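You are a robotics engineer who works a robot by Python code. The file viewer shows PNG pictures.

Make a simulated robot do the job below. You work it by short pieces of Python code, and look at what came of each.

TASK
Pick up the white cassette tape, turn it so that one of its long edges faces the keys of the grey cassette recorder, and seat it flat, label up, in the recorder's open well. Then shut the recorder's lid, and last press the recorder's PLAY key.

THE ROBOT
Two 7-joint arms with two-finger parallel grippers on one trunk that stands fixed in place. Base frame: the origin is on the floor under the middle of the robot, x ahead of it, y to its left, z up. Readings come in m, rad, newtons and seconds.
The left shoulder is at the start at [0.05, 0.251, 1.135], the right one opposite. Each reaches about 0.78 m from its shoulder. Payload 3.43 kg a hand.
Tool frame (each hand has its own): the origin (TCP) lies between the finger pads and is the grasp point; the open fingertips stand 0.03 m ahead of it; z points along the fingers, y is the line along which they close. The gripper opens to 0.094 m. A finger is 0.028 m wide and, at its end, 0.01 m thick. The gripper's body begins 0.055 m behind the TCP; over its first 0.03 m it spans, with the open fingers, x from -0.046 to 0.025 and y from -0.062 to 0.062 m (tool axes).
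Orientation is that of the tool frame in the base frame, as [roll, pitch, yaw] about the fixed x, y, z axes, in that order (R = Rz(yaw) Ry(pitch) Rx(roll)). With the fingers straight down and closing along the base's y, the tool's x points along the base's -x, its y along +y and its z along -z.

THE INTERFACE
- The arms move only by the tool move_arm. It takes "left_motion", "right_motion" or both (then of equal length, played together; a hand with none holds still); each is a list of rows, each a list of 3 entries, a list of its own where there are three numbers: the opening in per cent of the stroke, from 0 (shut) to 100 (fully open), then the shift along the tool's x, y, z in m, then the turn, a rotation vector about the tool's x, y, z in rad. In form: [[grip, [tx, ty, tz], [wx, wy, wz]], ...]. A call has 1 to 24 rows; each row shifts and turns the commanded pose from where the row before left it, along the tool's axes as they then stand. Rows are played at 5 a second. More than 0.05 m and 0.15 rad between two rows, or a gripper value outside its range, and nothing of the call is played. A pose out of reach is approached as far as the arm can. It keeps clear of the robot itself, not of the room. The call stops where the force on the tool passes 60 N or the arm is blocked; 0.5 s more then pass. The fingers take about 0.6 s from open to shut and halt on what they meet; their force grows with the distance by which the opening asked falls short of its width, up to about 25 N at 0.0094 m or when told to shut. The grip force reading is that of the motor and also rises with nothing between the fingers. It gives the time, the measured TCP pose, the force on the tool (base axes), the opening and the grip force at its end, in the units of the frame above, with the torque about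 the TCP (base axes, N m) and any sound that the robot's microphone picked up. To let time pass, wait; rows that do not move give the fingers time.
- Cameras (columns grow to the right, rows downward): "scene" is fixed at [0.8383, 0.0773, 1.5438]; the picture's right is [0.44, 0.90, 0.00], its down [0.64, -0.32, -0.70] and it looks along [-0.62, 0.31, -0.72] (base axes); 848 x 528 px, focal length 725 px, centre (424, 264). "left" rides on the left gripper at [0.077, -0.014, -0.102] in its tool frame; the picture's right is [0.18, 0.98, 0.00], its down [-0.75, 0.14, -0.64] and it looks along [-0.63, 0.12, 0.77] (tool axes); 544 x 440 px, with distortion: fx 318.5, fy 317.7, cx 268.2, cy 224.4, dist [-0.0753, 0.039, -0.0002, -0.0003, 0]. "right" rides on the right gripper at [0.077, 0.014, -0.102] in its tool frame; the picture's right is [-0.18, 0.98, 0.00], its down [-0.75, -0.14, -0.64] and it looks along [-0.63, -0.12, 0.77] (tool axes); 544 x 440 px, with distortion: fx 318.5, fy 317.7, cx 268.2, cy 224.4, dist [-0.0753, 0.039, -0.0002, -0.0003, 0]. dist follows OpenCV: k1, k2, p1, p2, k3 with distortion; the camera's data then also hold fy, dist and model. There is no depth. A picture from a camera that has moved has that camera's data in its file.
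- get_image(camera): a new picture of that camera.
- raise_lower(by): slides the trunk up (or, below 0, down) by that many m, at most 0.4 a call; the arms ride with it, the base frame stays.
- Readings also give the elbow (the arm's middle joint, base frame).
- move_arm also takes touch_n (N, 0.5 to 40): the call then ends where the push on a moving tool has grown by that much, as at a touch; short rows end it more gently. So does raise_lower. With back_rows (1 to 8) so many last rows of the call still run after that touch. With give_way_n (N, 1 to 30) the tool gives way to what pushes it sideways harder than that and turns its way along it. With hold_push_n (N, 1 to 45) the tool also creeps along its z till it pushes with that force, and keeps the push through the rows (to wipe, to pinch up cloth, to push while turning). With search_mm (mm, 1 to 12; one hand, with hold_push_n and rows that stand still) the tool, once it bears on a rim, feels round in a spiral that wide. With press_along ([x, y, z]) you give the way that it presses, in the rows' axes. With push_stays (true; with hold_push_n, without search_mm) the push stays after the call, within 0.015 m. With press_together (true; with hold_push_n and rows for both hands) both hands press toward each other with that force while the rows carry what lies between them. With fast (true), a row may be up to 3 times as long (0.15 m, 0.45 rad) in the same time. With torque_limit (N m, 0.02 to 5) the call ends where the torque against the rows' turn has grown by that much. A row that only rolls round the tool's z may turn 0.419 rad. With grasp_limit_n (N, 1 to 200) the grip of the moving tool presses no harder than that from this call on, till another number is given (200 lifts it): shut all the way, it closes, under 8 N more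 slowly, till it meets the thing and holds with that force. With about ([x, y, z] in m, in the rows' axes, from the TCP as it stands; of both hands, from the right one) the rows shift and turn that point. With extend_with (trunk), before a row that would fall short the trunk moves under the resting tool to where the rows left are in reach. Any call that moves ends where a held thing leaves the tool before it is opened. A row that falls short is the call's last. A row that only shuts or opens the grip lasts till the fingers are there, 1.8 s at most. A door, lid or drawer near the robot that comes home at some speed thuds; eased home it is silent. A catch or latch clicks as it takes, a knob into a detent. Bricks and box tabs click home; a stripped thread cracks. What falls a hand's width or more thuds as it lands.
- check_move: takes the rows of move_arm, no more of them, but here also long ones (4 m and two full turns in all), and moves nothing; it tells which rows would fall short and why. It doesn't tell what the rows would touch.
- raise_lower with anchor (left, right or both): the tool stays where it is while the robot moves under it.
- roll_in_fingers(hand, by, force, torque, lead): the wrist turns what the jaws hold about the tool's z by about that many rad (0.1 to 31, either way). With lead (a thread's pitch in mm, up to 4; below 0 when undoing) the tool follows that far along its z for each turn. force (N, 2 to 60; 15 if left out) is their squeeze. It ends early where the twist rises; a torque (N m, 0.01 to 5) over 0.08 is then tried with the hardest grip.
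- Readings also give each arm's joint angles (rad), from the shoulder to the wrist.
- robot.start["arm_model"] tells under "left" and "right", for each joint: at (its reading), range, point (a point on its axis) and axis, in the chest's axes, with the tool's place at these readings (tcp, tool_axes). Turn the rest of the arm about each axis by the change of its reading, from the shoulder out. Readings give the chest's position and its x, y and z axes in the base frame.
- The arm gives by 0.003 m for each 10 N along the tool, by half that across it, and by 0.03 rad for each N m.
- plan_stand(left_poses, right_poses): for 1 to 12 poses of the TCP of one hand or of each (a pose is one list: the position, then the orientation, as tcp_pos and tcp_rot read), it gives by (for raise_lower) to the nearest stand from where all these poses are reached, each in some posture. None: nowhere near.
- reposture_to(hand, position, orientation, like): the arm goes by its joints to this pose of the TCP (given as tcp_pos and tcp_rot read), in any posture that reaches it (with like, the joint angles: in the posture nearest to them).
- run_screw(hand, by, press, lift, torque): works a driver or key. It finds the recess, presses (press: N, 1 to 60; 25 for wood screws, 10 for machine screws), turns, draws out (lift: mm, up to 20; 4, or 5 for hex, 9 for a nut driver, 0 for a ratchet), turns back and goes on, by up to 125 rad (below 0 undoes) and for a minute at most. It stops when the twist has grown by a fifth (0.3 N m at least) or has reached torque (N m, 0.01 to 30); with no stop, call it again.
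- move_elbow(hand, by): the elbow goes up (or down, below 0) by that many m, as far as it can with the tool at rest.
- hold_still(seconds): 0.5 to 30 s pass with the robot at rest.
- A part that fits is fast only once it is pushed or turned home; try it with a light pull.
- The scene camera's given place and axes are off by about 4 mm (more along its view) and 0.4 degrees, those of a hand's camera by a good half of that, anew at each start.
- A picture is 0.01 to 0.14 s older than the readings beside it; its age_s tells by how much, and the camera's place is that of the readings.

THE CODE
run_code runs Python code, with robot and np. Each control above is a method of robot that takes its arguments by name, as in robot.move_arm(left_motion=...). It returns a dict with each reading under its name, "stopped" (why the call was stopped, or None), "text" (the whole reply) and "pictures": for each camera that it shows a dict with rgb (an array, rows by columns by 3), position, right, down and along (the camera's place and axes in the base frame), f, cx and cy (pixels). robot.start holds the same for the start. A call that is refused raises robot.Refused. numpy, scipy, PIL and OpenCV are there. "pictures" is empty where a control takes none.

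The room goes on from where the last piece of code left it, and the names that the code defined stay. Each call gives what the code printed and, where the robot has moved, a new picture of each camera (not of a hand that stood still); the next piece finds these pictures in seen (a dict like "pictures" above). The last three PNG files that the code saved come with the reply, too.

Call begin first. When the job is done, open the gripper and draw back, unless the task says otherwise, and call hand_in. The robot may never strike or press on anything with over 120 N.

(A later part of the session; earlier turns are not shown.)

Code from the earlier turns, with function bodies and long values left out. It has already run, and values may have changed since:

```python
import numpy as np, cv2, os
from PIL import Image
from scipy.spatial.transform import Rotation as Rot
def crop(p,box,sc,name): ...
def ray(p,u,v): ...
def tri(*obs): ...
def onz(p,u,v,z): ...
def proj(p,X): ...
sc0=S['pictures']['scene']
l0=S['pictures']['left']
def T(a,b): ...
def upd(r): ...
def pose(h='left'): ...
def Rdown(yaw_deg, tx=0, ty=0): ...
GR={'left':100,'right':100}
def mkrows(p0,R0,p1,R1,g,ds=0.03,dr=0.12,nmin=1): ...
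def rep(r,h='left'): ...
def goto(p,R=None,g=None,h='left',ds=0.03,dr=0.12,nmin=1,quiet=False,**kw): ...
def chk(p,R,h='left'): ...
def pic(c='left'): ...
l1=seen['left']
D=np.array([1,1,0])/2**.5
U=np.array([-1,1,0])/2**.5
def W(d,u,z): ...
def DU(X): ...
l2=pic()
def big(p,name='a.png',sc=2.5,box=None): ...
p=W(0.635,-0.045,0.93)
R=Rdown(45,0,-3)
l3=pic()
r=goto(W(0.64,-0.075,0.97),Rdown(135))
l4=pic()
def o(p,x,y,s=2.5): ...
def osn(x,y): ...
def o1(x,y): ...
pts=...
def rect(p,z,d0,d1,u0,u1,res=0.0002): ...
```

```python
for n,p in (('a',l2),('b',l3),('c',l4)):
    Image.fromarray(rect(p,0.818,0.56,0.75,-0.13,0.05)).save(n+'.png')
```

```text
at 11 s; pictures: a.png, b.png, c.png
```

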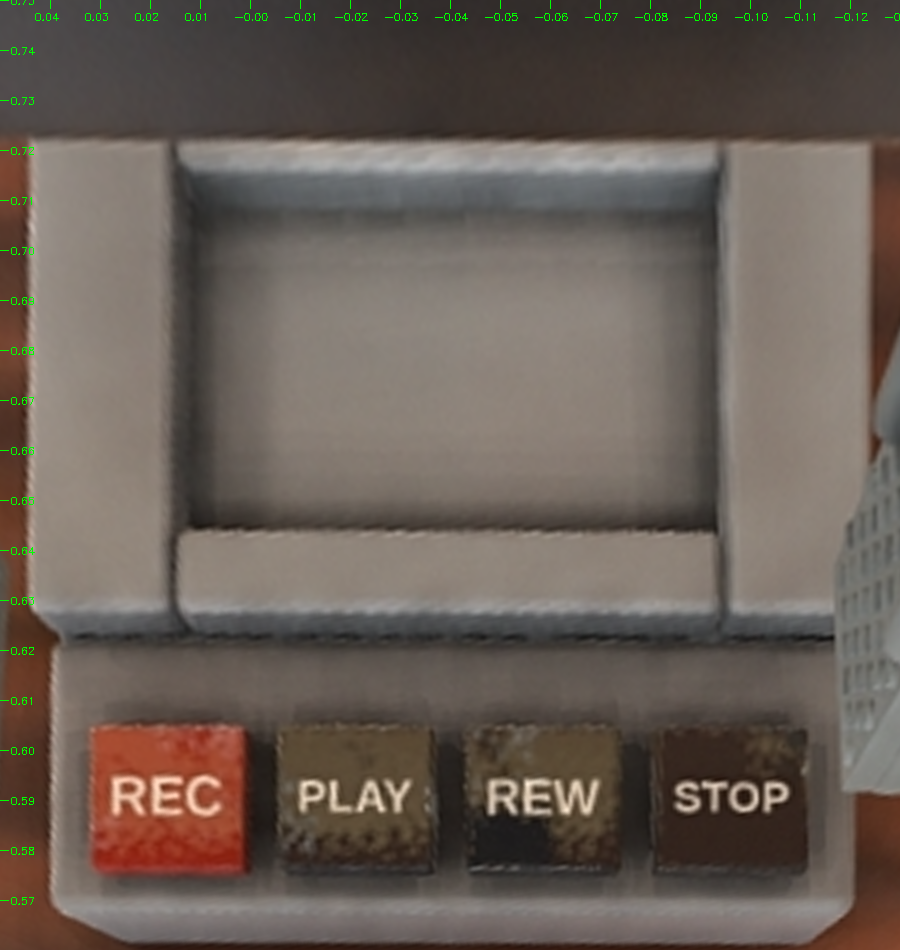

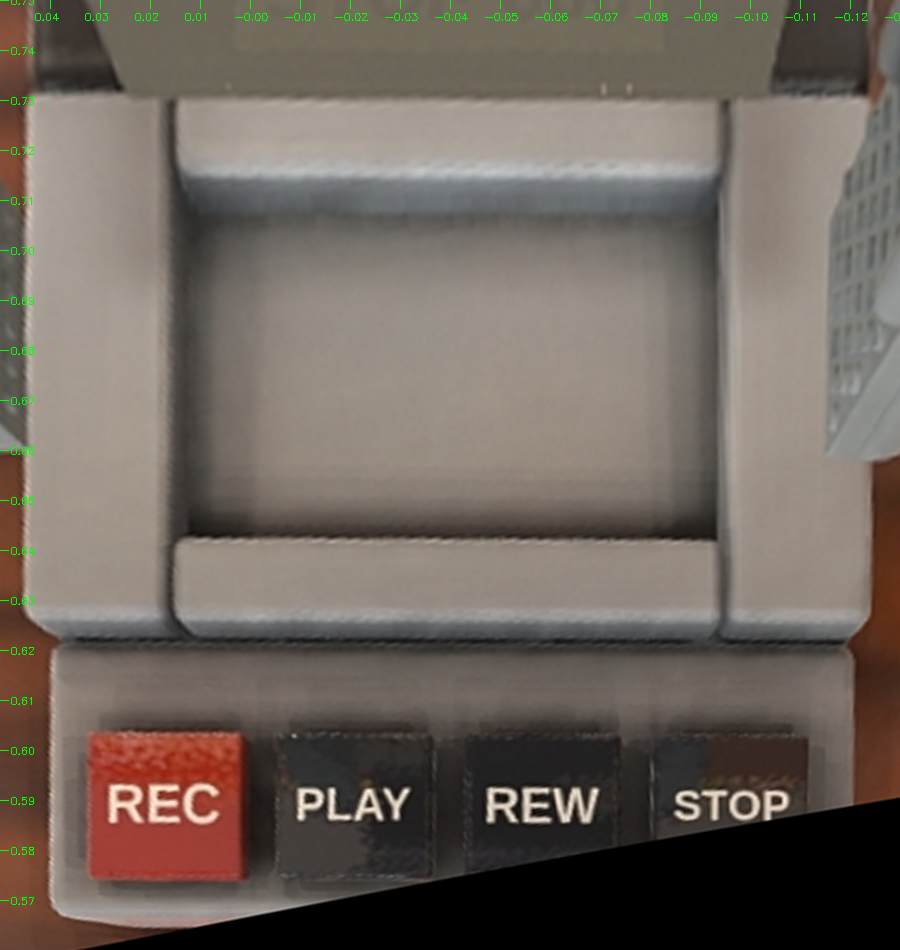

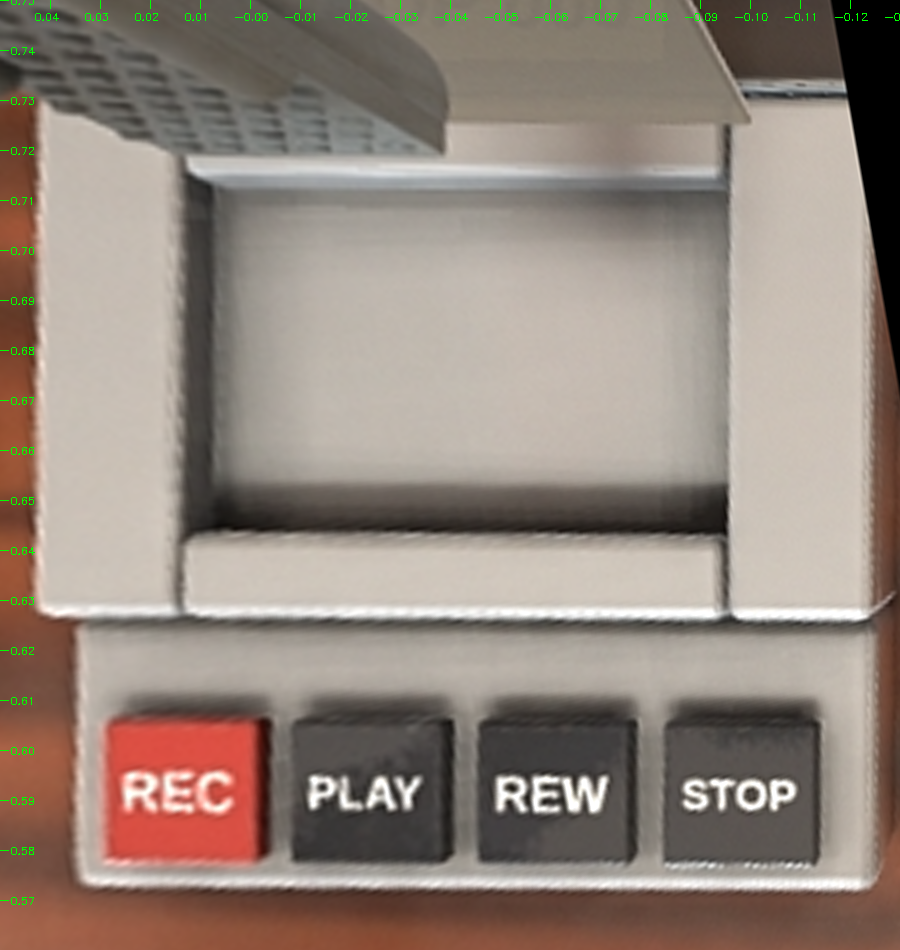

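```python
def toolcam(p,pos,R):
    q=dict(p); q['position']=R.T@(p['position']-pos)
    for k in('right','down','along'): q[k]=R.T@p[k]
    return q
p0,R0=pose(); tc=toolcam(l4,p0,R0); print(tc['position'],tc['right'],tc['down'],tc['along'])
def onx(p,u,v,x):
    o_,d=ray(p,u,v); return o_+d*(x-o_[0])/d[0]
for n,uv,x in [('railL',(52,243),0.025),('railR',(497,287),0.025),('railLup',(2,340),0.025),('railRup',(543,385),0.025),('carrL',(20,224),0.014),('carrR',(520,318),0.014),
   ('tipL in',(162,119),0.014),('tipL out',(140,116),0.014),('tipR in',(380,158),0.014),('tipR out',(396,161),0.014),('stepL',(100,146),0.014),('stepR',(433,200),0.014),('rootL',(30,224),0.014),('rootR',(489,285),0.014)]:
    print(n,onx(tc,*uv,x))
sc=seen['scene']; crop(sc,(480,200,700,420),5,'a.png'); crop(sc,(20,130,260,370),4,'b.png')
```

```text
[ 0.0769 -0.0127 -0.1013] [ 0.1821  0.9833 -0.0007] [-0.7534  0.139  -0.6427] [-0.6318  0.1176  0.7662]
railL [ 0.025  -0.0488 -0.0543]
railR [ 0.025   0.0573 -0.0506]
railLup [ 0.025  -0.0456 -0.076 ]
railRup [ 0.025   0.0517 -0.0756]
carrL [ 0.014  -0.0672 -0.0392]
carrR [ 0.014   0.0726 -0.0511]
tipL in [ 0.014  -0.0501  0.0393]
tipL out [ 0.014  -0.0599  0.0387]
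tipR in [0.014  0.0549 0.0378]
tipR out [0.014  0.0634 0.0378]
stepL [ 0.014  -0.0648  0.0069]
stepR [0.014  0.0698 0.0064]
rootL [ 0.014  -0.0649 -0.0387]
rootR [ 0.014   0.0694 -0.0394]
at 11 s; pictures: a.png, b.png
```

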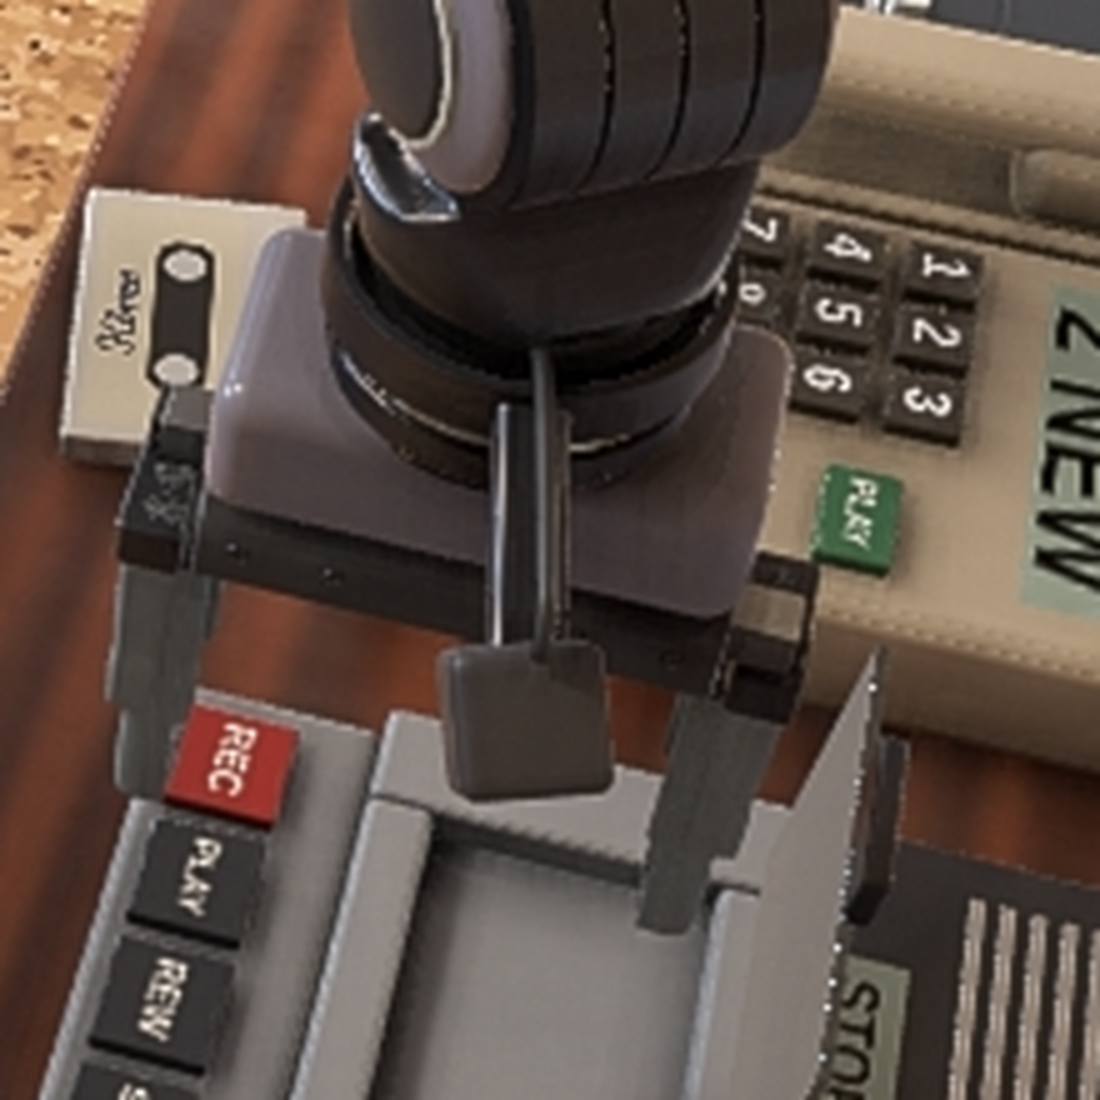

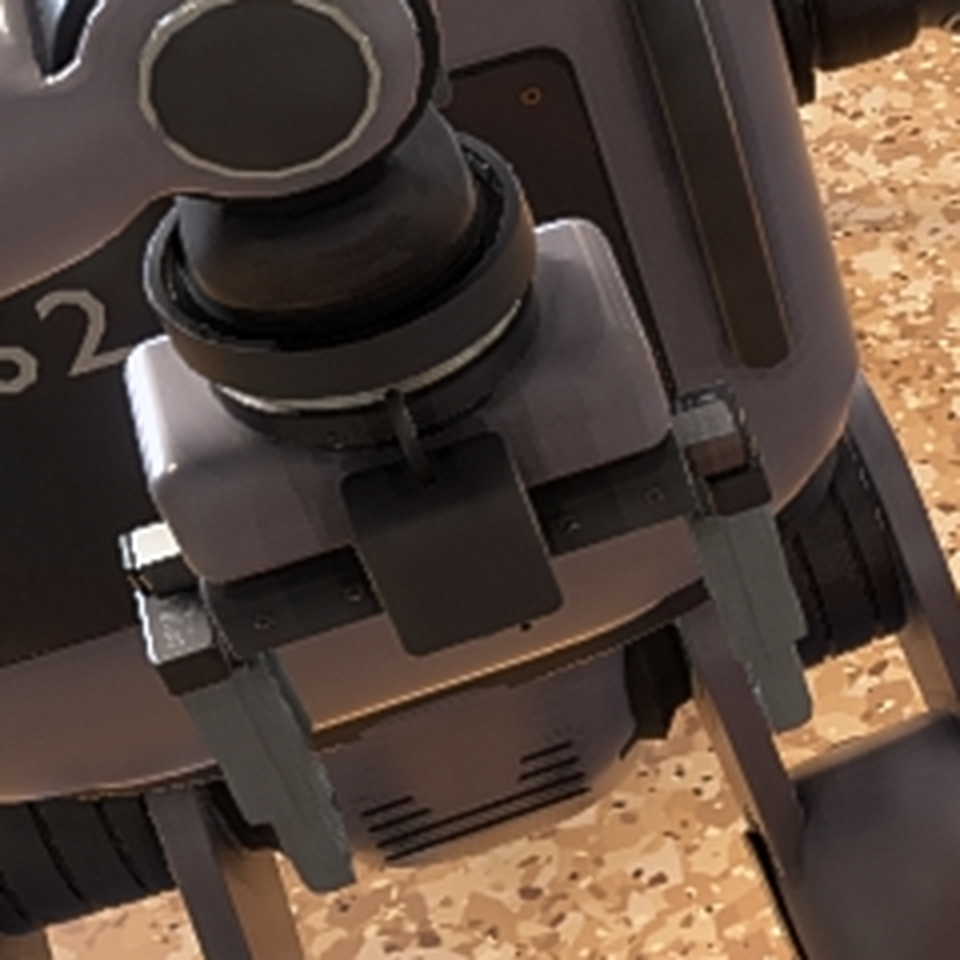

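```python
r=goto(W(0.56,0.0,0.97),Rdown(140),quiet=True)
p=W(0.535,0.165,0.90);R=Rdown(145)
chk(p,R)
r=goto(p,R)
l5=pic(); big(l5)
```

```text
every row is in reach
pos [0.2611 0.4912 0.9   ] rot [3.14, -0.01, -0.607] F [0.3, -0.7, 0.3] T [0.01, 0.0, 0.01] w 0.0941 gf 0.1 stop None
   q [0.641, 2.096, -0.756, 2.103, -1.222, 1.321, -0.461] elbow [-0.0218, 0.5142, 1.1536] chest [-0.0011, -0.0001, 1.0342]
at 14 s; pictures: scene, left, a.png
```

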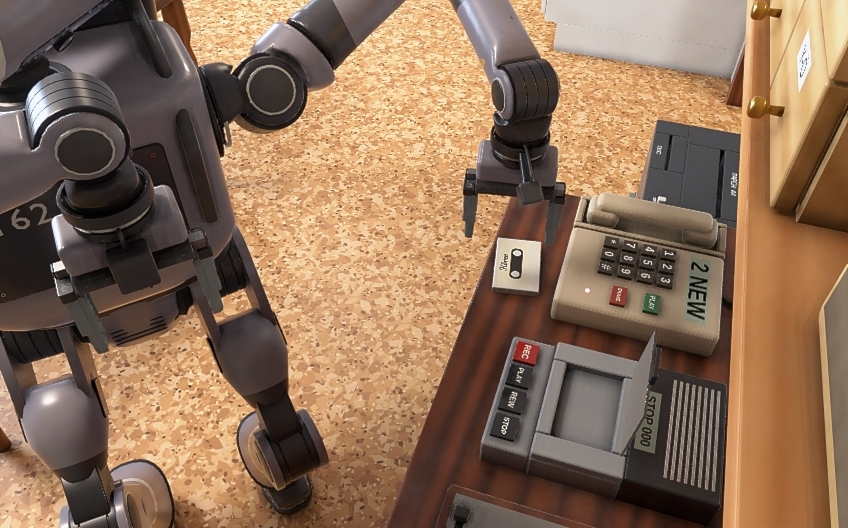

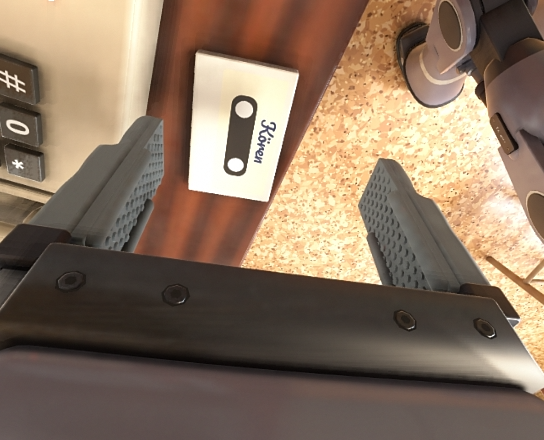

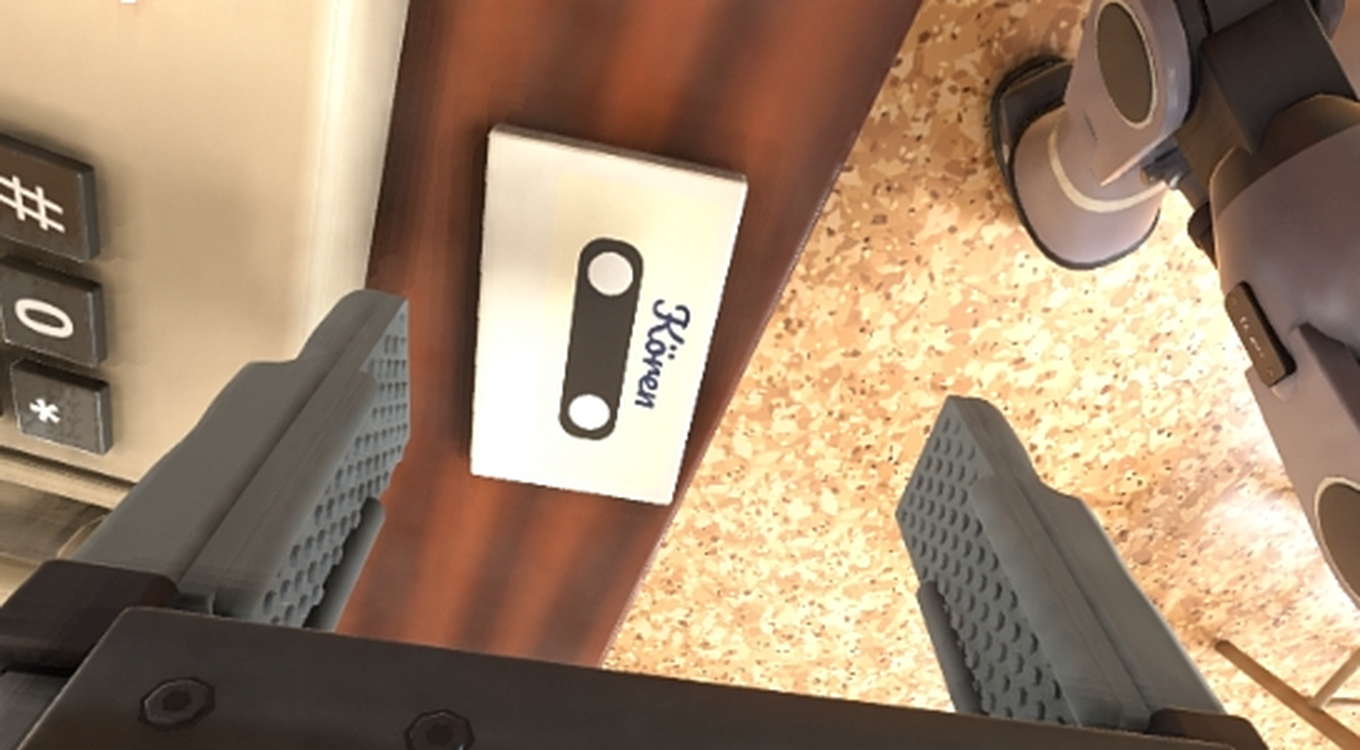

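```python
r=goto(W(0.545,0.20,0.875),Rdown(145))
l6=pic(); big(l6)
c5=[(490,131),(747,184),(671,504),(471,473)]
for z in (0.78,0.785):
    P=np.array([onz(*o(l5,*c),z) for c in c5]); print(z,np.linalg.norm(P-np.roll(P,1,0),axis=1),DU(P.mean(0)))
```

```text
pos [0.2447 0.5287 0.8747] rot [3.141, 0.01, -0.616] F [-0.1, 0.1, -0.5] T [0.02, 0.02, 0.02] w 0.0941 gf 0.0 stop None
   q [0.658, 2.128, -0.915, 2.042, -1.253, 1.241, -0.6] elbow [-0.0255, 0.5124, 1.1556] chest [-0.0011, -0.0002, 1.0342]
0.78 [0.1053 0.0671 0.105  0.0676] [0.5462 0.1899 0.78  ]
0.785 [0.1029 0.0656 0.1026 0.0661] [0.5465 0.1876 0.785 ]
at 15 s; pictures: scene, left, a.png
```

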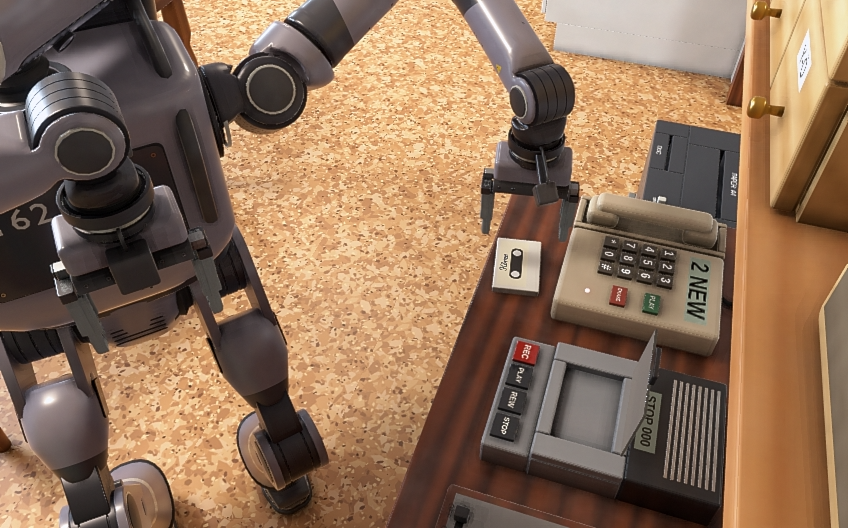

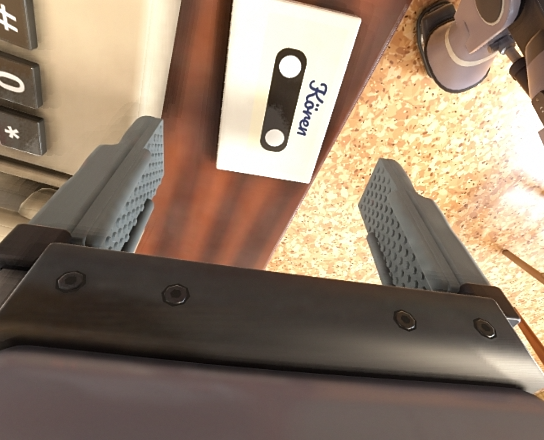

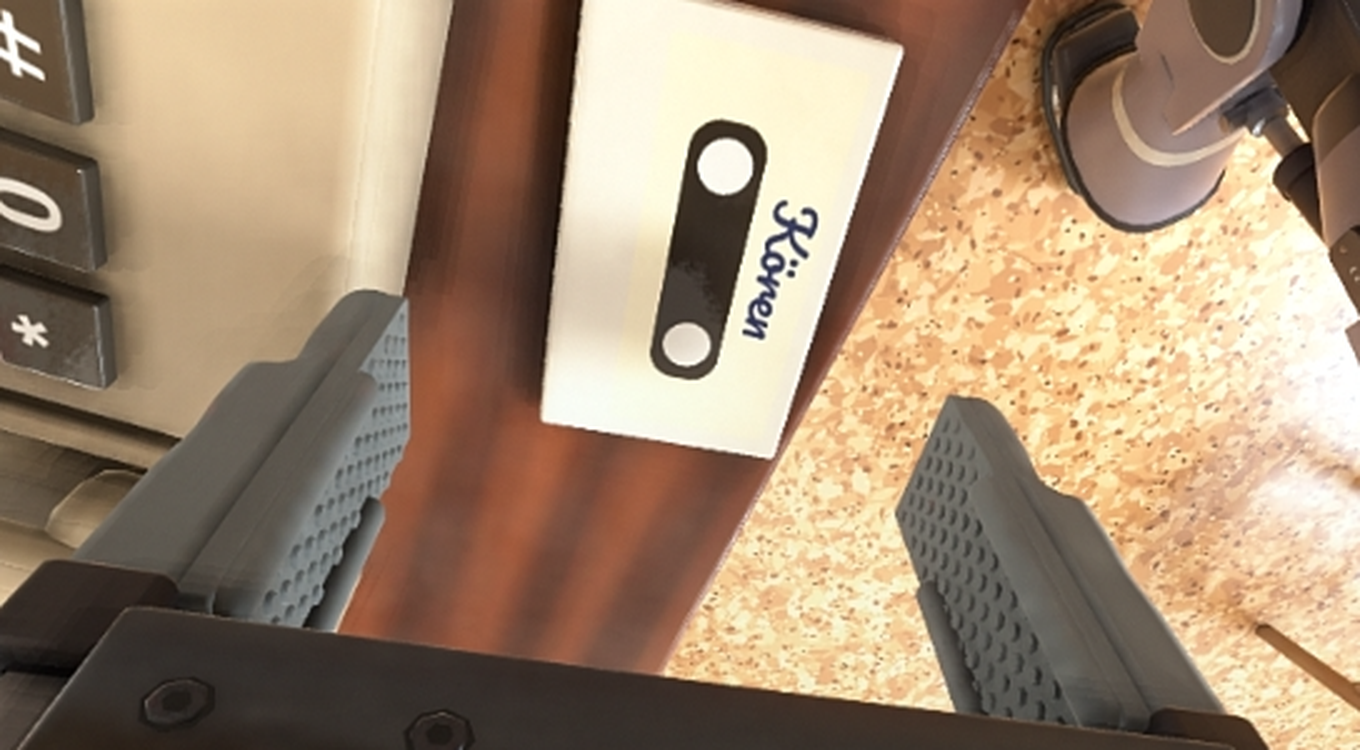

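```python
from scipy.optimize import least_squares
def ol0(x,y): return (l0,220+x/3-.5,y/3-.5)
tie={k:list(pts[k]) for k in ['REC','PLAY','REW','STOP','wFS','wFR','lidtopS','lidtopR']}
tie['REC']+= [osn(260,546),ol0(315,511)]; tie['PLAY']+=[osn(240,614),ol0(255,544)]; tie['REW']+=[osn(218,688),ol0(195,574)]; tie['STOP']+=[osn(195,766),ol0(140,604)]
tie['lidtopS']+=[osn(612,742)]
tie['hub1']=[o(l5,610,274),o(l6,725,166),ol0(555,238),osn(226,311)]
tie['hub2']=[o(l5,589,412),o(l6,686,344),ol0(642,166),osn(231,249),o(l2,1298,290)][:4]
tie['hub1'].append(o(l2,1298,290))
tie['cA']=[o(l5,671,504),o(l6,773,458),ol0(665,57),osn(173,204)]
tie['cB']=[o(l5,471,473),o(l6,541,420),ol0(733,180),osn(304,214)]
tie['cC']=[o(l5,490,131),ol0(537,328),osn(297,366),o(l2,1186,383)]
tie['cD']=[o(l5,747,184),o(l6,904,46),osn(157,353),o(l2,1250,191)]
tie['led']=[ol0(586,469),osn(442,361),o(l3,1269,411),o1(377,1051)]
def adj(p,x):
    q=dict(p); M=np.stack([p['right'],p['down'],p['along']],1)
    q['position']=p['position']+M@x[:3]; M2=M@Rot.from_rotvec(x[3:6]).as_matrix()
    q['right'],q['down'],q['along']=M2.T; return q
names=list(tie)
def res(x):
    out=[x[:3]/0.002,x[3:6]/0.004,x[6:9]/0.005,x[9:12]/0.007]
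    for i,n in enumerate(names):
        X=x[12+3*i:15+3*i]
        for p,u,v in tie[n]:
            q=adj(p,x[:6] if 'dist' in p else x[6:12]); out.append((proj(q,X)[0]-[u,v])/0.6)
    return np.concatenate(out)
x0=np.concatenate([np.zeros(12)]+[tri(*tie[n])[0] for n in names])
sol=least_squares(res,x0,loss='soft_l1'); xs=sol.x
print(xs[:12],np.sqrt(np.mean(sol.fun[12:]**2)))
Mt=np.stack([tc['right'],tc['down'],tc['along']],1); print('cam shift in tool',Mt@xs[:3])
PT={n:xs[12+3*i:15+3*i] for i,n in enumerate(names)}
for n in names: print(n,DU(PT[n]))
C=np.array([PT[k] for k in('cA','cB','cC','cD')]); print(np.linalg.norm(C-np.roll(C,1,0),axis=1),C.mean(0),DU(C.mean(0)))
ax=C[0]+C[1]-C[2]-C[3]; print(np.degrees(np.arctan2(ax[1],ax[0])))
ax=PT['REC']-PT['STOP']; print(np.degrees(np.arctan2(ax[1],ax[0])))
def cal(p): return adj(p,xs[:6] if 'dist' in p else xs[6:12])
tcc=adj(tc,xs[:6])
for n,uv,x in [('railL',(52,243),0.025),('railR',(497,287),0.025),('tipL in',(162,119),0.014),('tipR in',(380,158),0.014)]:
    print(n,onx(tcc,*uv,x))
```

```text
[-0.0017  0.0037  0.003  -0.0066  0.004   0.001  -0.0028 -0.0054  0.0025
 -0.0081  0.0048  0.008 ] 0.8198788890122573
cam shift in tool [-0.005  -0.0008 -0.0001]
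REC [0.5935 0.0138 0.8292]
PLAY [ 0.5939 -0.0223  0.8293]
REW [ 0.5932 -0.0585  0.8297]
STOP [ 0.5933 -0.0942  0.829 ]
wFS [ 0.643  -0.091   0.8316]
wFR [0.6432 0.011  0.8312]
lidtopS [ 0.7288 -0.0983  0.9195]
lidtopR [0.7291 0.0187 0.9194]
hub1 [0.5474 0.1695 0.7945]
hub2 [0.5402 0.2116 0.7929]
cA [0.5055 0.2343 0.7927]
cB [0.5684 0.2441 0.7945]
cC [0.5849 0.1464 0.7945]
cD [0.5224 0.1366 0.7917]
led [0.6479 0.1388 0.8276]
[0.0991 0.0637 0.0991 0.0634] [0.251  0.5202 0.7933] [0.5453 0.1903 0.7933]
144.69410959982892
134.8667477954818
railL [ 0.025  -0.0457 -0.0593]
railR [ 0.025   0.0499 -0.0563]
tipL in [ 0.014  -0.0468  0.0262]
tipR in [0.014  0.0488 0.0248]
at 15 s; pictures: none, as the robot has not moved
```

```python
r=goto(W(0.545,0.19,0.85),Rdown(145),g=0,nmin=4)
def touch(dz,step=0.002,n=2.0,h='left',**kw):
    p0,R0=pose(h); k=int(round(dz/step))
    rows=[[GR[h],(R0.T@np.array([0,0,-step])).tolist(),[0,0,0]] for _ in range(k)]
    r=upd(robot.move_arm(**{h+'_motion':rows},touch_n=n,**kw)); rep(r,h); return r
r=touch(0.014,0.002)
if not r['stopped']: r=touch(0.022,0.001)
print(r['text'])
l7=pic(); big(l7)
```

```text
pos [0.2511 0.5204 0.8513] rot [3.141, -0.002, -0.605] F [0.0, 0.2, 0.0] T [0.01, -0.02, -0.01] w 0.0 gf 19.9 stop None
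   q [0.63, 2.08, -0.942, 2.059, -1.302, 1.176, -0.541] elbow [-0.0177, 0.5179, 1.1471] chest [-0.0011, -0.0001, 1.0342]
pos [0.2507 0.5198 0.8358] rot [3.141, -0.002, -0.605] F [0.2, -1.2, -0.3] T [0.02, -0.01, -0.03] w 0.0 gf 20.1 stop None
   q [0.616, 2.063, -0.972, 2.063, -1.332, 1.136, -0.527] elbow [-0.0166, 0.5176, 1.1397] chest [-0.0011, -0.0001, 1.0342]
pos [0.2507 0.5198 0.8193] rot [-3.141, -0.002, -0.605] F [0.1, -0.7, 0.6] T [0.0, 0.04, -0.01] w 0.0 gf 19.2 stop stopped in row 18 (left hand): the force on the tool changed by as much as was asked; the commanded pose now lies on the row's line, as far along as the tool got
   q [0.597, 2.04, -1.0, 2.059, -1.365, 1.098, -0.515] elbow [-0.0108, 0.5208, 1.1364] chest [-0.0011, -0.0001, 1.0342]
clock: 22.5
left_tcp_pos: [0.2507, 0.5198, 0.8193]
left_tcp_rot: [-3.141, -0.002, -0.605]
left_ft_force: [0.1, -0.7, 0.6]
left_torque: [0.0, 0.04, -0.01]
left_gripper_width: 0.0
left_grasp_force: 19.2
left_joint angles: [0.597, 2.04, -1.0, 2.059, -1.365, 1.098, -0.515]
left_elbow: [-0.0108, 0.5208, 1.1364]
right_tcp_pos: [0.3375, 0.0506, 1.0411]
right_tcp_rot: [3.14, 0.001, 3.141]
right_ft_force: [1.2, 0.2, -0.7]
right_torque: [0.04, 0.0, 0.01]
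right_gripper_width: 0.0939
right_grasp_force: 0.1
right_joint angles: [2.002, -0.01, -1.375, 1.47, -1.15, 1.785, -1.573]
right_elbow: [0.3176, -0.2294, 1.1617]
left joints allow a turn about the tool's z of: [2.443, -4.189]
trunk travel left (down, up): [-0.249, 0.183]
chest position: [-0.0011, -0.0001, 1.0342]
chest axes: [[1.0, 0.0, 0.0], [0.0, 1.0, 0.0], [0.0, 0.0, 1.0]]
stopped in row 18 (left hand): the force on the tool changed by as much as was asked; the commanded pose now lies on the row's line, as far along as the tool got
at 22 s; pictures: scene, left, a.png
```

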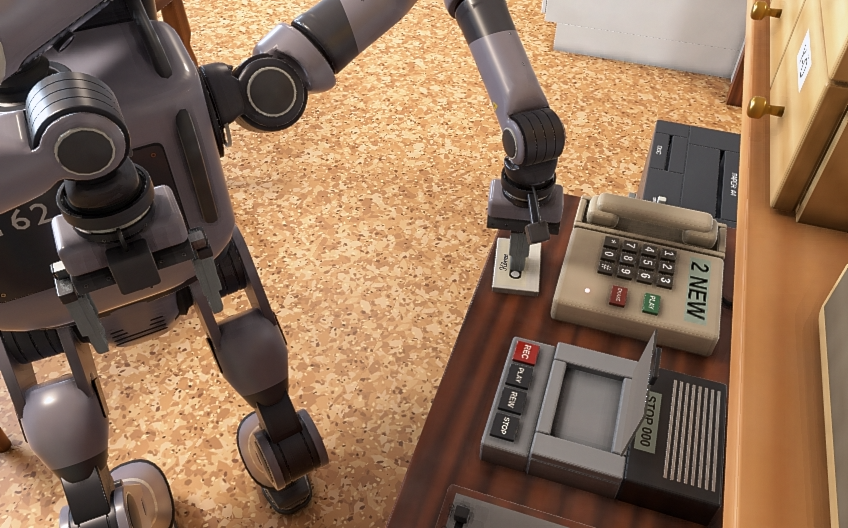

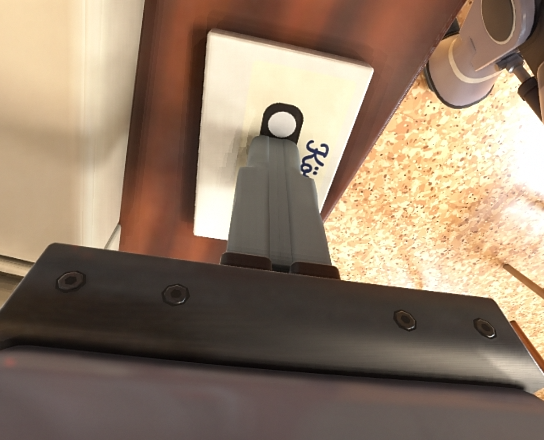

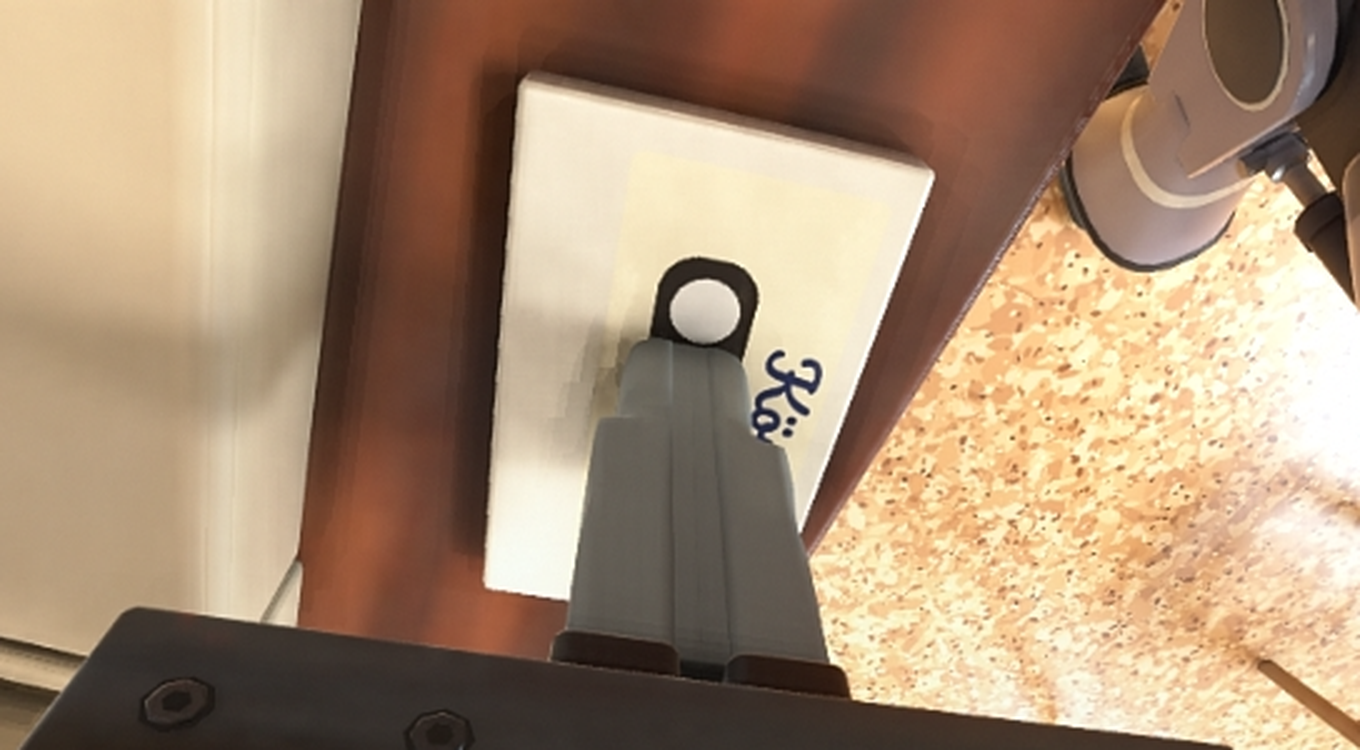

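```python
r=touch(0.005,0.0005,n=4)
r=upd(robot.hold_still(seconds=0.6)); rep(r)
zc=pose()[0][2]
r=goto(W(0.545,0.19,0.84),Rdown(145),quiet=True)
r=goto(W(0.54,0.10,0.84),Rdown(140),quiet=True)
r=goto(W(0.54,0.10,0.818),Rdown(140),ds=0.01)
r=touch(0.018,0.00075,n=4)
r=upd(robot.hold_still(seconds=0.6)); rep(r)
zd=pose()[0][2]; print(zc,zd)
l8=pic()
r=goto(W(0.54,0.10,0.90),Rdown(140))
```

```text
pos [0.2507 0.5199 0.8193] rot [3.141, -0.002, -0.605] F [-0.6, 0.8, 0.5] T [0.01, 0.01, 0.0] w 0.0 gf 19.5 stop stopped in row 4 (left hand): the force on the tool changed by as much as was asked; the commanded pose now lies on the row's line, as far along as the tool got
   q [0.597, 2.04, -1.0, 2.059, -1.363, 1.098, -0.515] elbow [-0.0108, 0.5208, 1.1364] chest [-0.0011, -0.0001, 1.0342]
pos [0.251  0.5212 0.8202] rot [-3.141, -0.002, -0.605] F [-0.3, 0.0, 0.6] T [0.01, 0.02, 0.02] w 0.0 gf 19.7 stop None
   q [0.597, 2.039, -1.0, 2.054, -1.363, 1.098, -0.518] elbow [-0.0108, 0.5208, 1.1364] chest [-0.0011, -0.0001, 1.0342]
pos [0.3112 0.4539 0.8166] rot [3.141, 0.003, -0.701] F [-0.6, 0.1, 1.5] T [-0.02, 0.0, -0.04] w 0.0 gf 19.6 stop None
   q [0.473, 1.742, -0.672, 2.08, -1.531, 1.33, -0.288] elbow [0.0466, 0.5445, 1.076] chest [-0.0011, -0.0001, 1.0342]
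pos [0.3109 0.4528 0.8092] rot [3.141, 0.002, -0.701] F [0.1, 0.0, 0.2] T [0.01, -0.01, 0.02] w 0.0 gf 20.1 stop stopped in row 13 (left hand): the force on the tool changed by as much as was asked; the commanded pose now lies on the row's line, as far along as the tool got
   q [0.464, 1.735, -0.682, 2.079, -1.545, 1.314, -0.284] elbow [0.0502, 0.5489, 1.0702] chest [-0.0011, -0.0001, 1.0342]
pos [0.3111 0.4527 0.8092] rot [3.141, 0.002, -0.701] F [-0.2, -0.3, 0.0] T [0.01, 0.0, -0.02] w 0.0 gf 19.6 stop None
   q [0.464, 1.735, -0.682, 2.079, -1.545, 1.314, -0.284] elbow [0.0502, 0.5489, 1.0702] chest [-0.0011, -0.0001, 1.0342]
0.8202 0.8092
pos [0.3098 0.4526 0.9009] rot [3.141, 0.002, -0.701] F [1.0, -0.1, -0.3] T [0.01, 0.05, -0.01] w 0.0 gf 19.7 stop None
   q [0.562, 1.787, -0.482, 2.068, -1.367, 1.562, -0.312] elbow [0.0352, 0.5415, 1.0916] chest [-0.0011, -0.0, 1.0342]
at 32 s; pictures: scene, left
```

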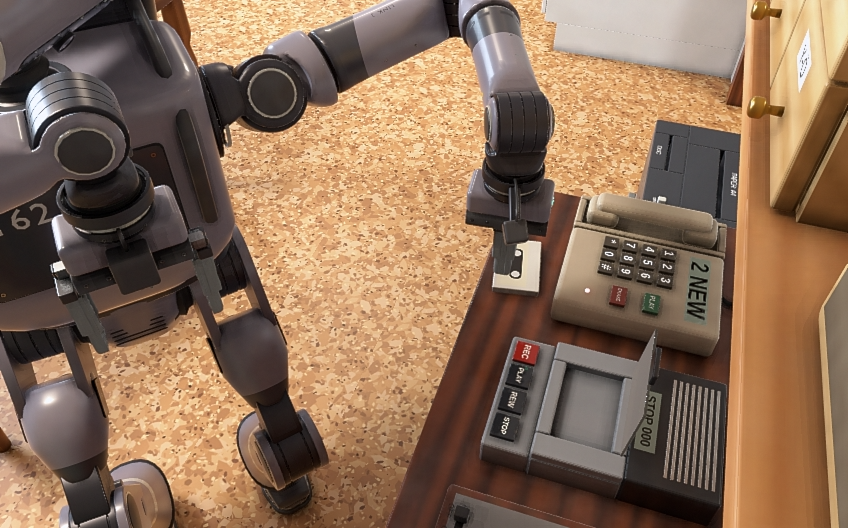

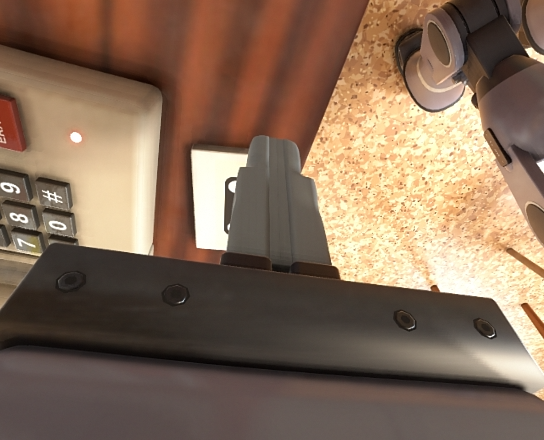

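```python
r=goto(W(0.56,0.0,0.92),Rdown(135),quiet=True)
r=goto(W(0.638,-0.04,0.91),Rdown(135),quiet=True)
r=goto(W(0.638,-0.04,0.872),Rdown(135),ds=0.015)
l9=pic()
r=touch(0.024,0.001,n=4)
if not r['stopped']: r=touch(0.01,0.001,n=4)
zr=pose()[0][2]
l10=pic(); big(l10)
r=goto(W(0.638,-0.04,0.875),Rdown(135),quiet=True)
r=goto(W(0.668,-0.04,0.875),Rdown(135),ds=0.01)
l11=pic(); big(l11,'b.png')
```

```text
pos [0.4814 0.424  0.8717] rot [-3.14, -0.002, -0.79] F [0.2, -0.3, -0.2] T [0.0, 0.02, 0.01] w 0.0 gf 19.8 stop None
   q [1.274, 1.044, -1.042, 1.45, -1.756, 1.815, -0.447] elbow [0.2078, 0.5007, 0.9942] chest [0.0004, -0.0001, 1.0341]
pos [0.4798 0.423  0.8605] rot [-3.14, -0.001, -0.79] F [-0.6, -0.4, 0.8] T [0.0, 0.02, 0.01] w 0.0 gf 19.3 stop stopped in row 16 (left hand): the force on the tool changed by as much as was asked; the commanded pose now lies on the row's line, as far along as the tool got
   q [1.246, 1.049, -1.049, 1.457, -1.761, 1.785, -0.445] elbow [0.2084, 0.5008, 0.9922] chest [0.0004, -0.0001, 1.0341]
pos [0.5006 0.4442 0.8755] rot [3.14, -0.002, -0.78] F [0.3, -0.6, 0.2] T [0.02, 0.0, 0.01] w 0.0 gf 19.6 stop None
   q [1.311, 0.997, -1.051, 1.299, -1.792, 1.817, -0.545] elbow [0.222, 0.4921, 1.0004] chest [0.0004, -0.0001, 1.0341]
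at 41 s; pictures: scene, left, a.png, b.png
```

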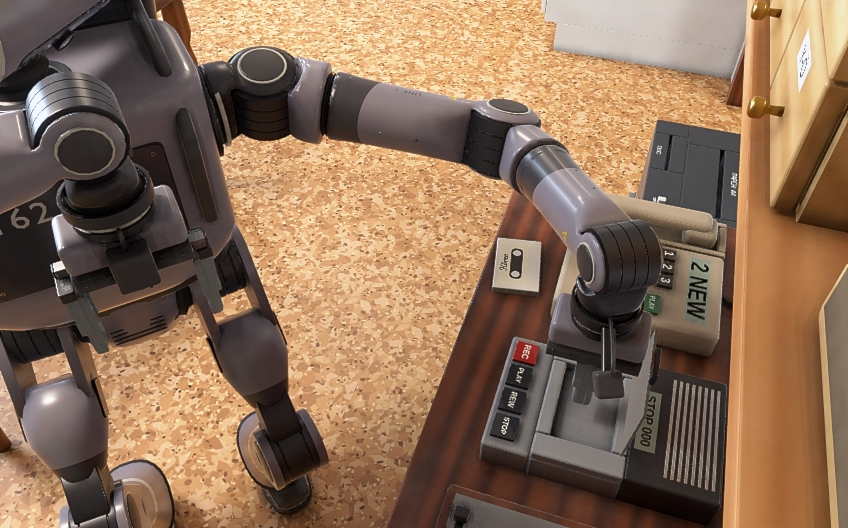

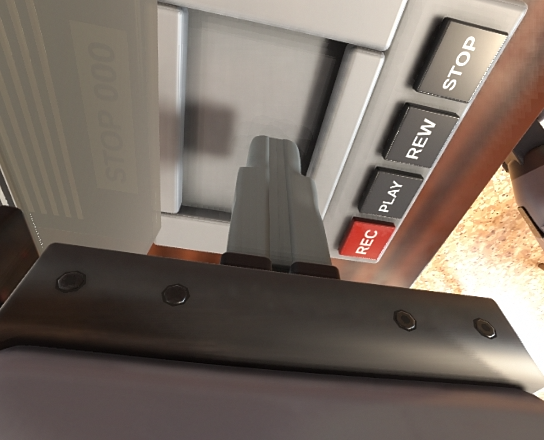

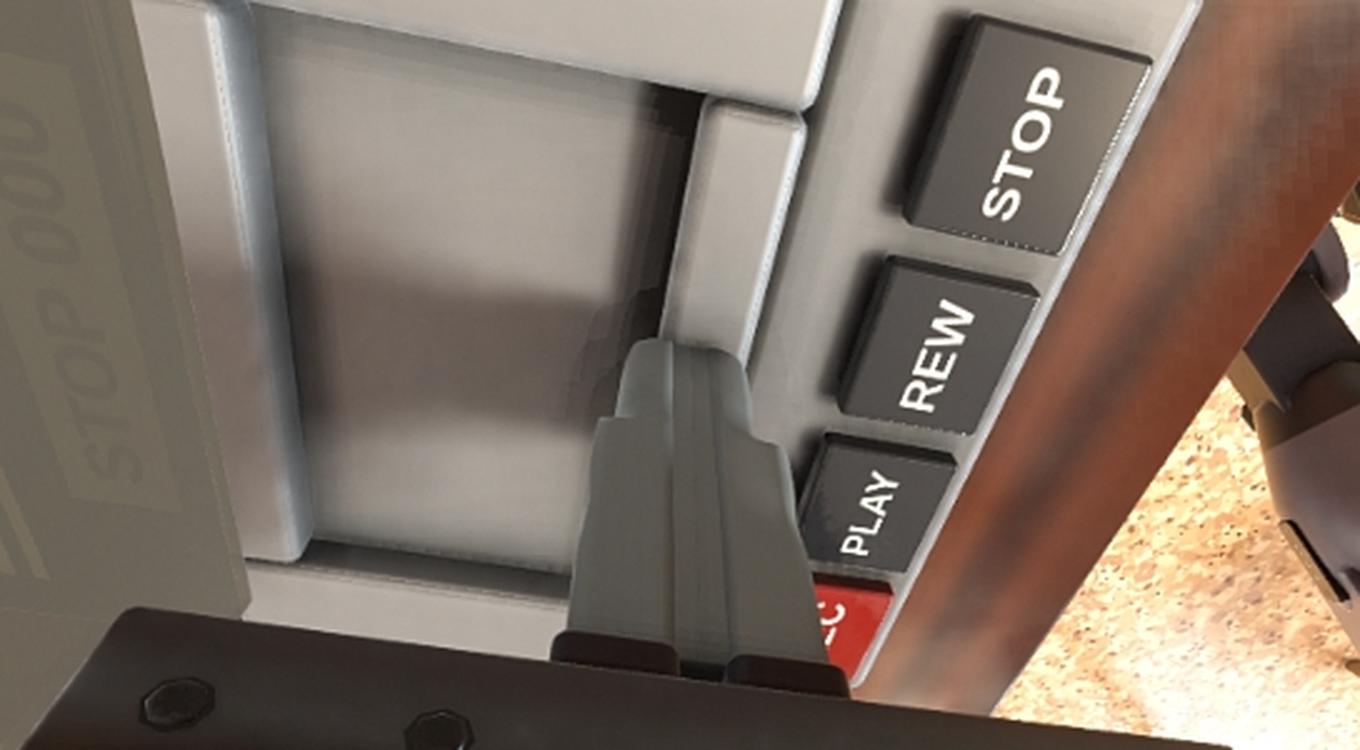

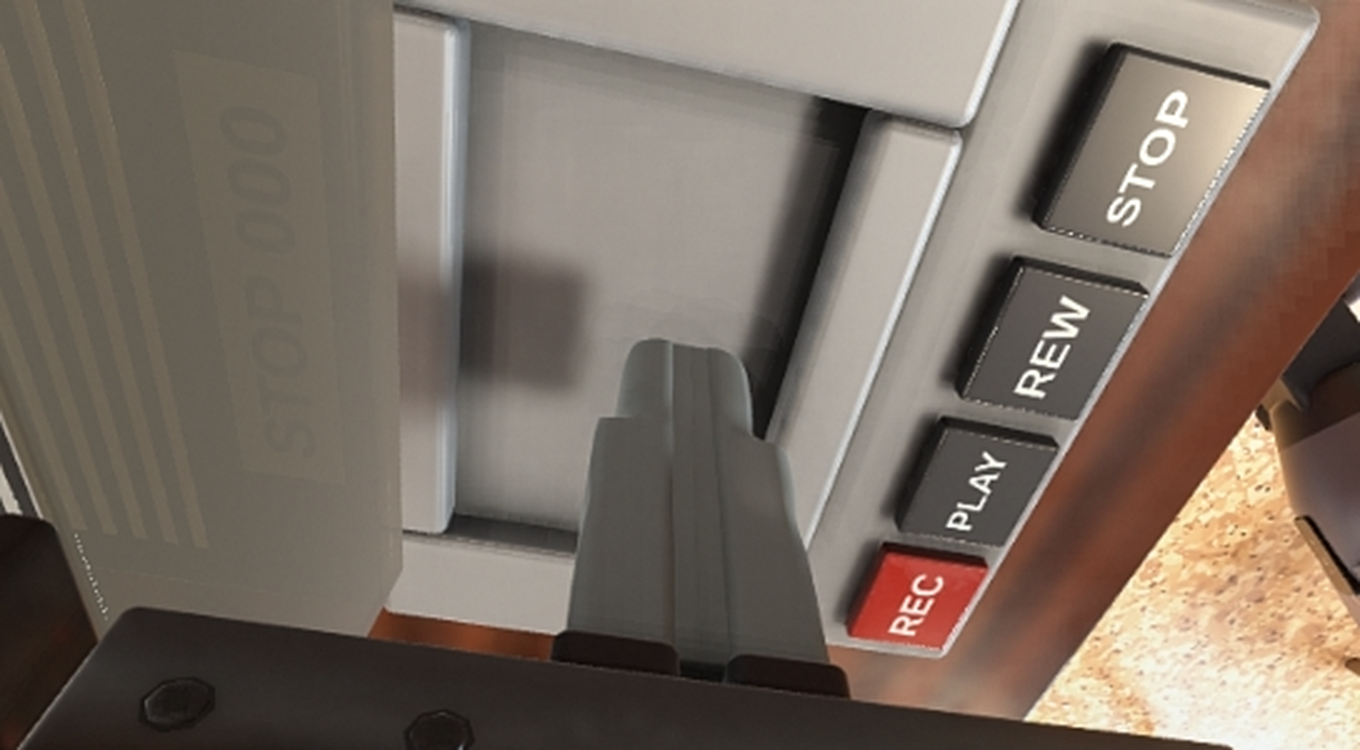

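```python
r=goto(W(0.665,-0.04,0.864),Rdown(135),ds=0.005)
r=touch(0.022,0.001,n=4)
zf=pose()[0][2]
l12=pic(); big(l12)
r=goto(W(0.66,-0.04,0.91),Rdown(135),ds=0.015)
l13=pic(); big(l13,'b.png')
```

```text
pos [0.4987 0.4441 0.8611] rot [-3.141, -0.001, -0.781] F [0.3, -0.7, -0.7] T [0.03, -0.01, 0.03] w 0.0 gf 19.2 stop None
   q [1.281, 1.005, -1.054, 1.316, -1.794, 1.787, -0.534] elbow [0.2193, 0.4949, 0.9933] chest [0.0004, -0.0001, 1.0341]
pos [0.498  0.4419 0.8469] rot [-3.14, -0.001, -0.782] F [-0.3, 0.7, -0.3] T [0.01, -0.01, -0.01] w 0.0 gf 19.5 stop stopped in row 20 (left hand): the force on the tool changed by as much as was asked; the commanded pose now lies on the row's line, as far along as the tool got
   q [1.25, 1.007, -1.061, 1.319, -1.798, 1.752, -0.532] elbow [0.2198, 0.4945, 0.9889] chest [0.0004, -0.0001, 1.0341]
pos [0.4958 0.4394 0.9117] rot [3.14, 0.003, -0.787] F [0.1, -0.1, -0.2] T [0.02, 0.02, -0.01] w 0.0 gf 19.7 stop None
   q [1.379, 0.988, -1.033, 1.312, -1.78, 1.908, -0.527] elbow [0.2269, 0.4895, 1.0115] chest [0.0004, -0.0001, 1.0341]
at 48 s; pictures: scene, left, a.png, b.png
```

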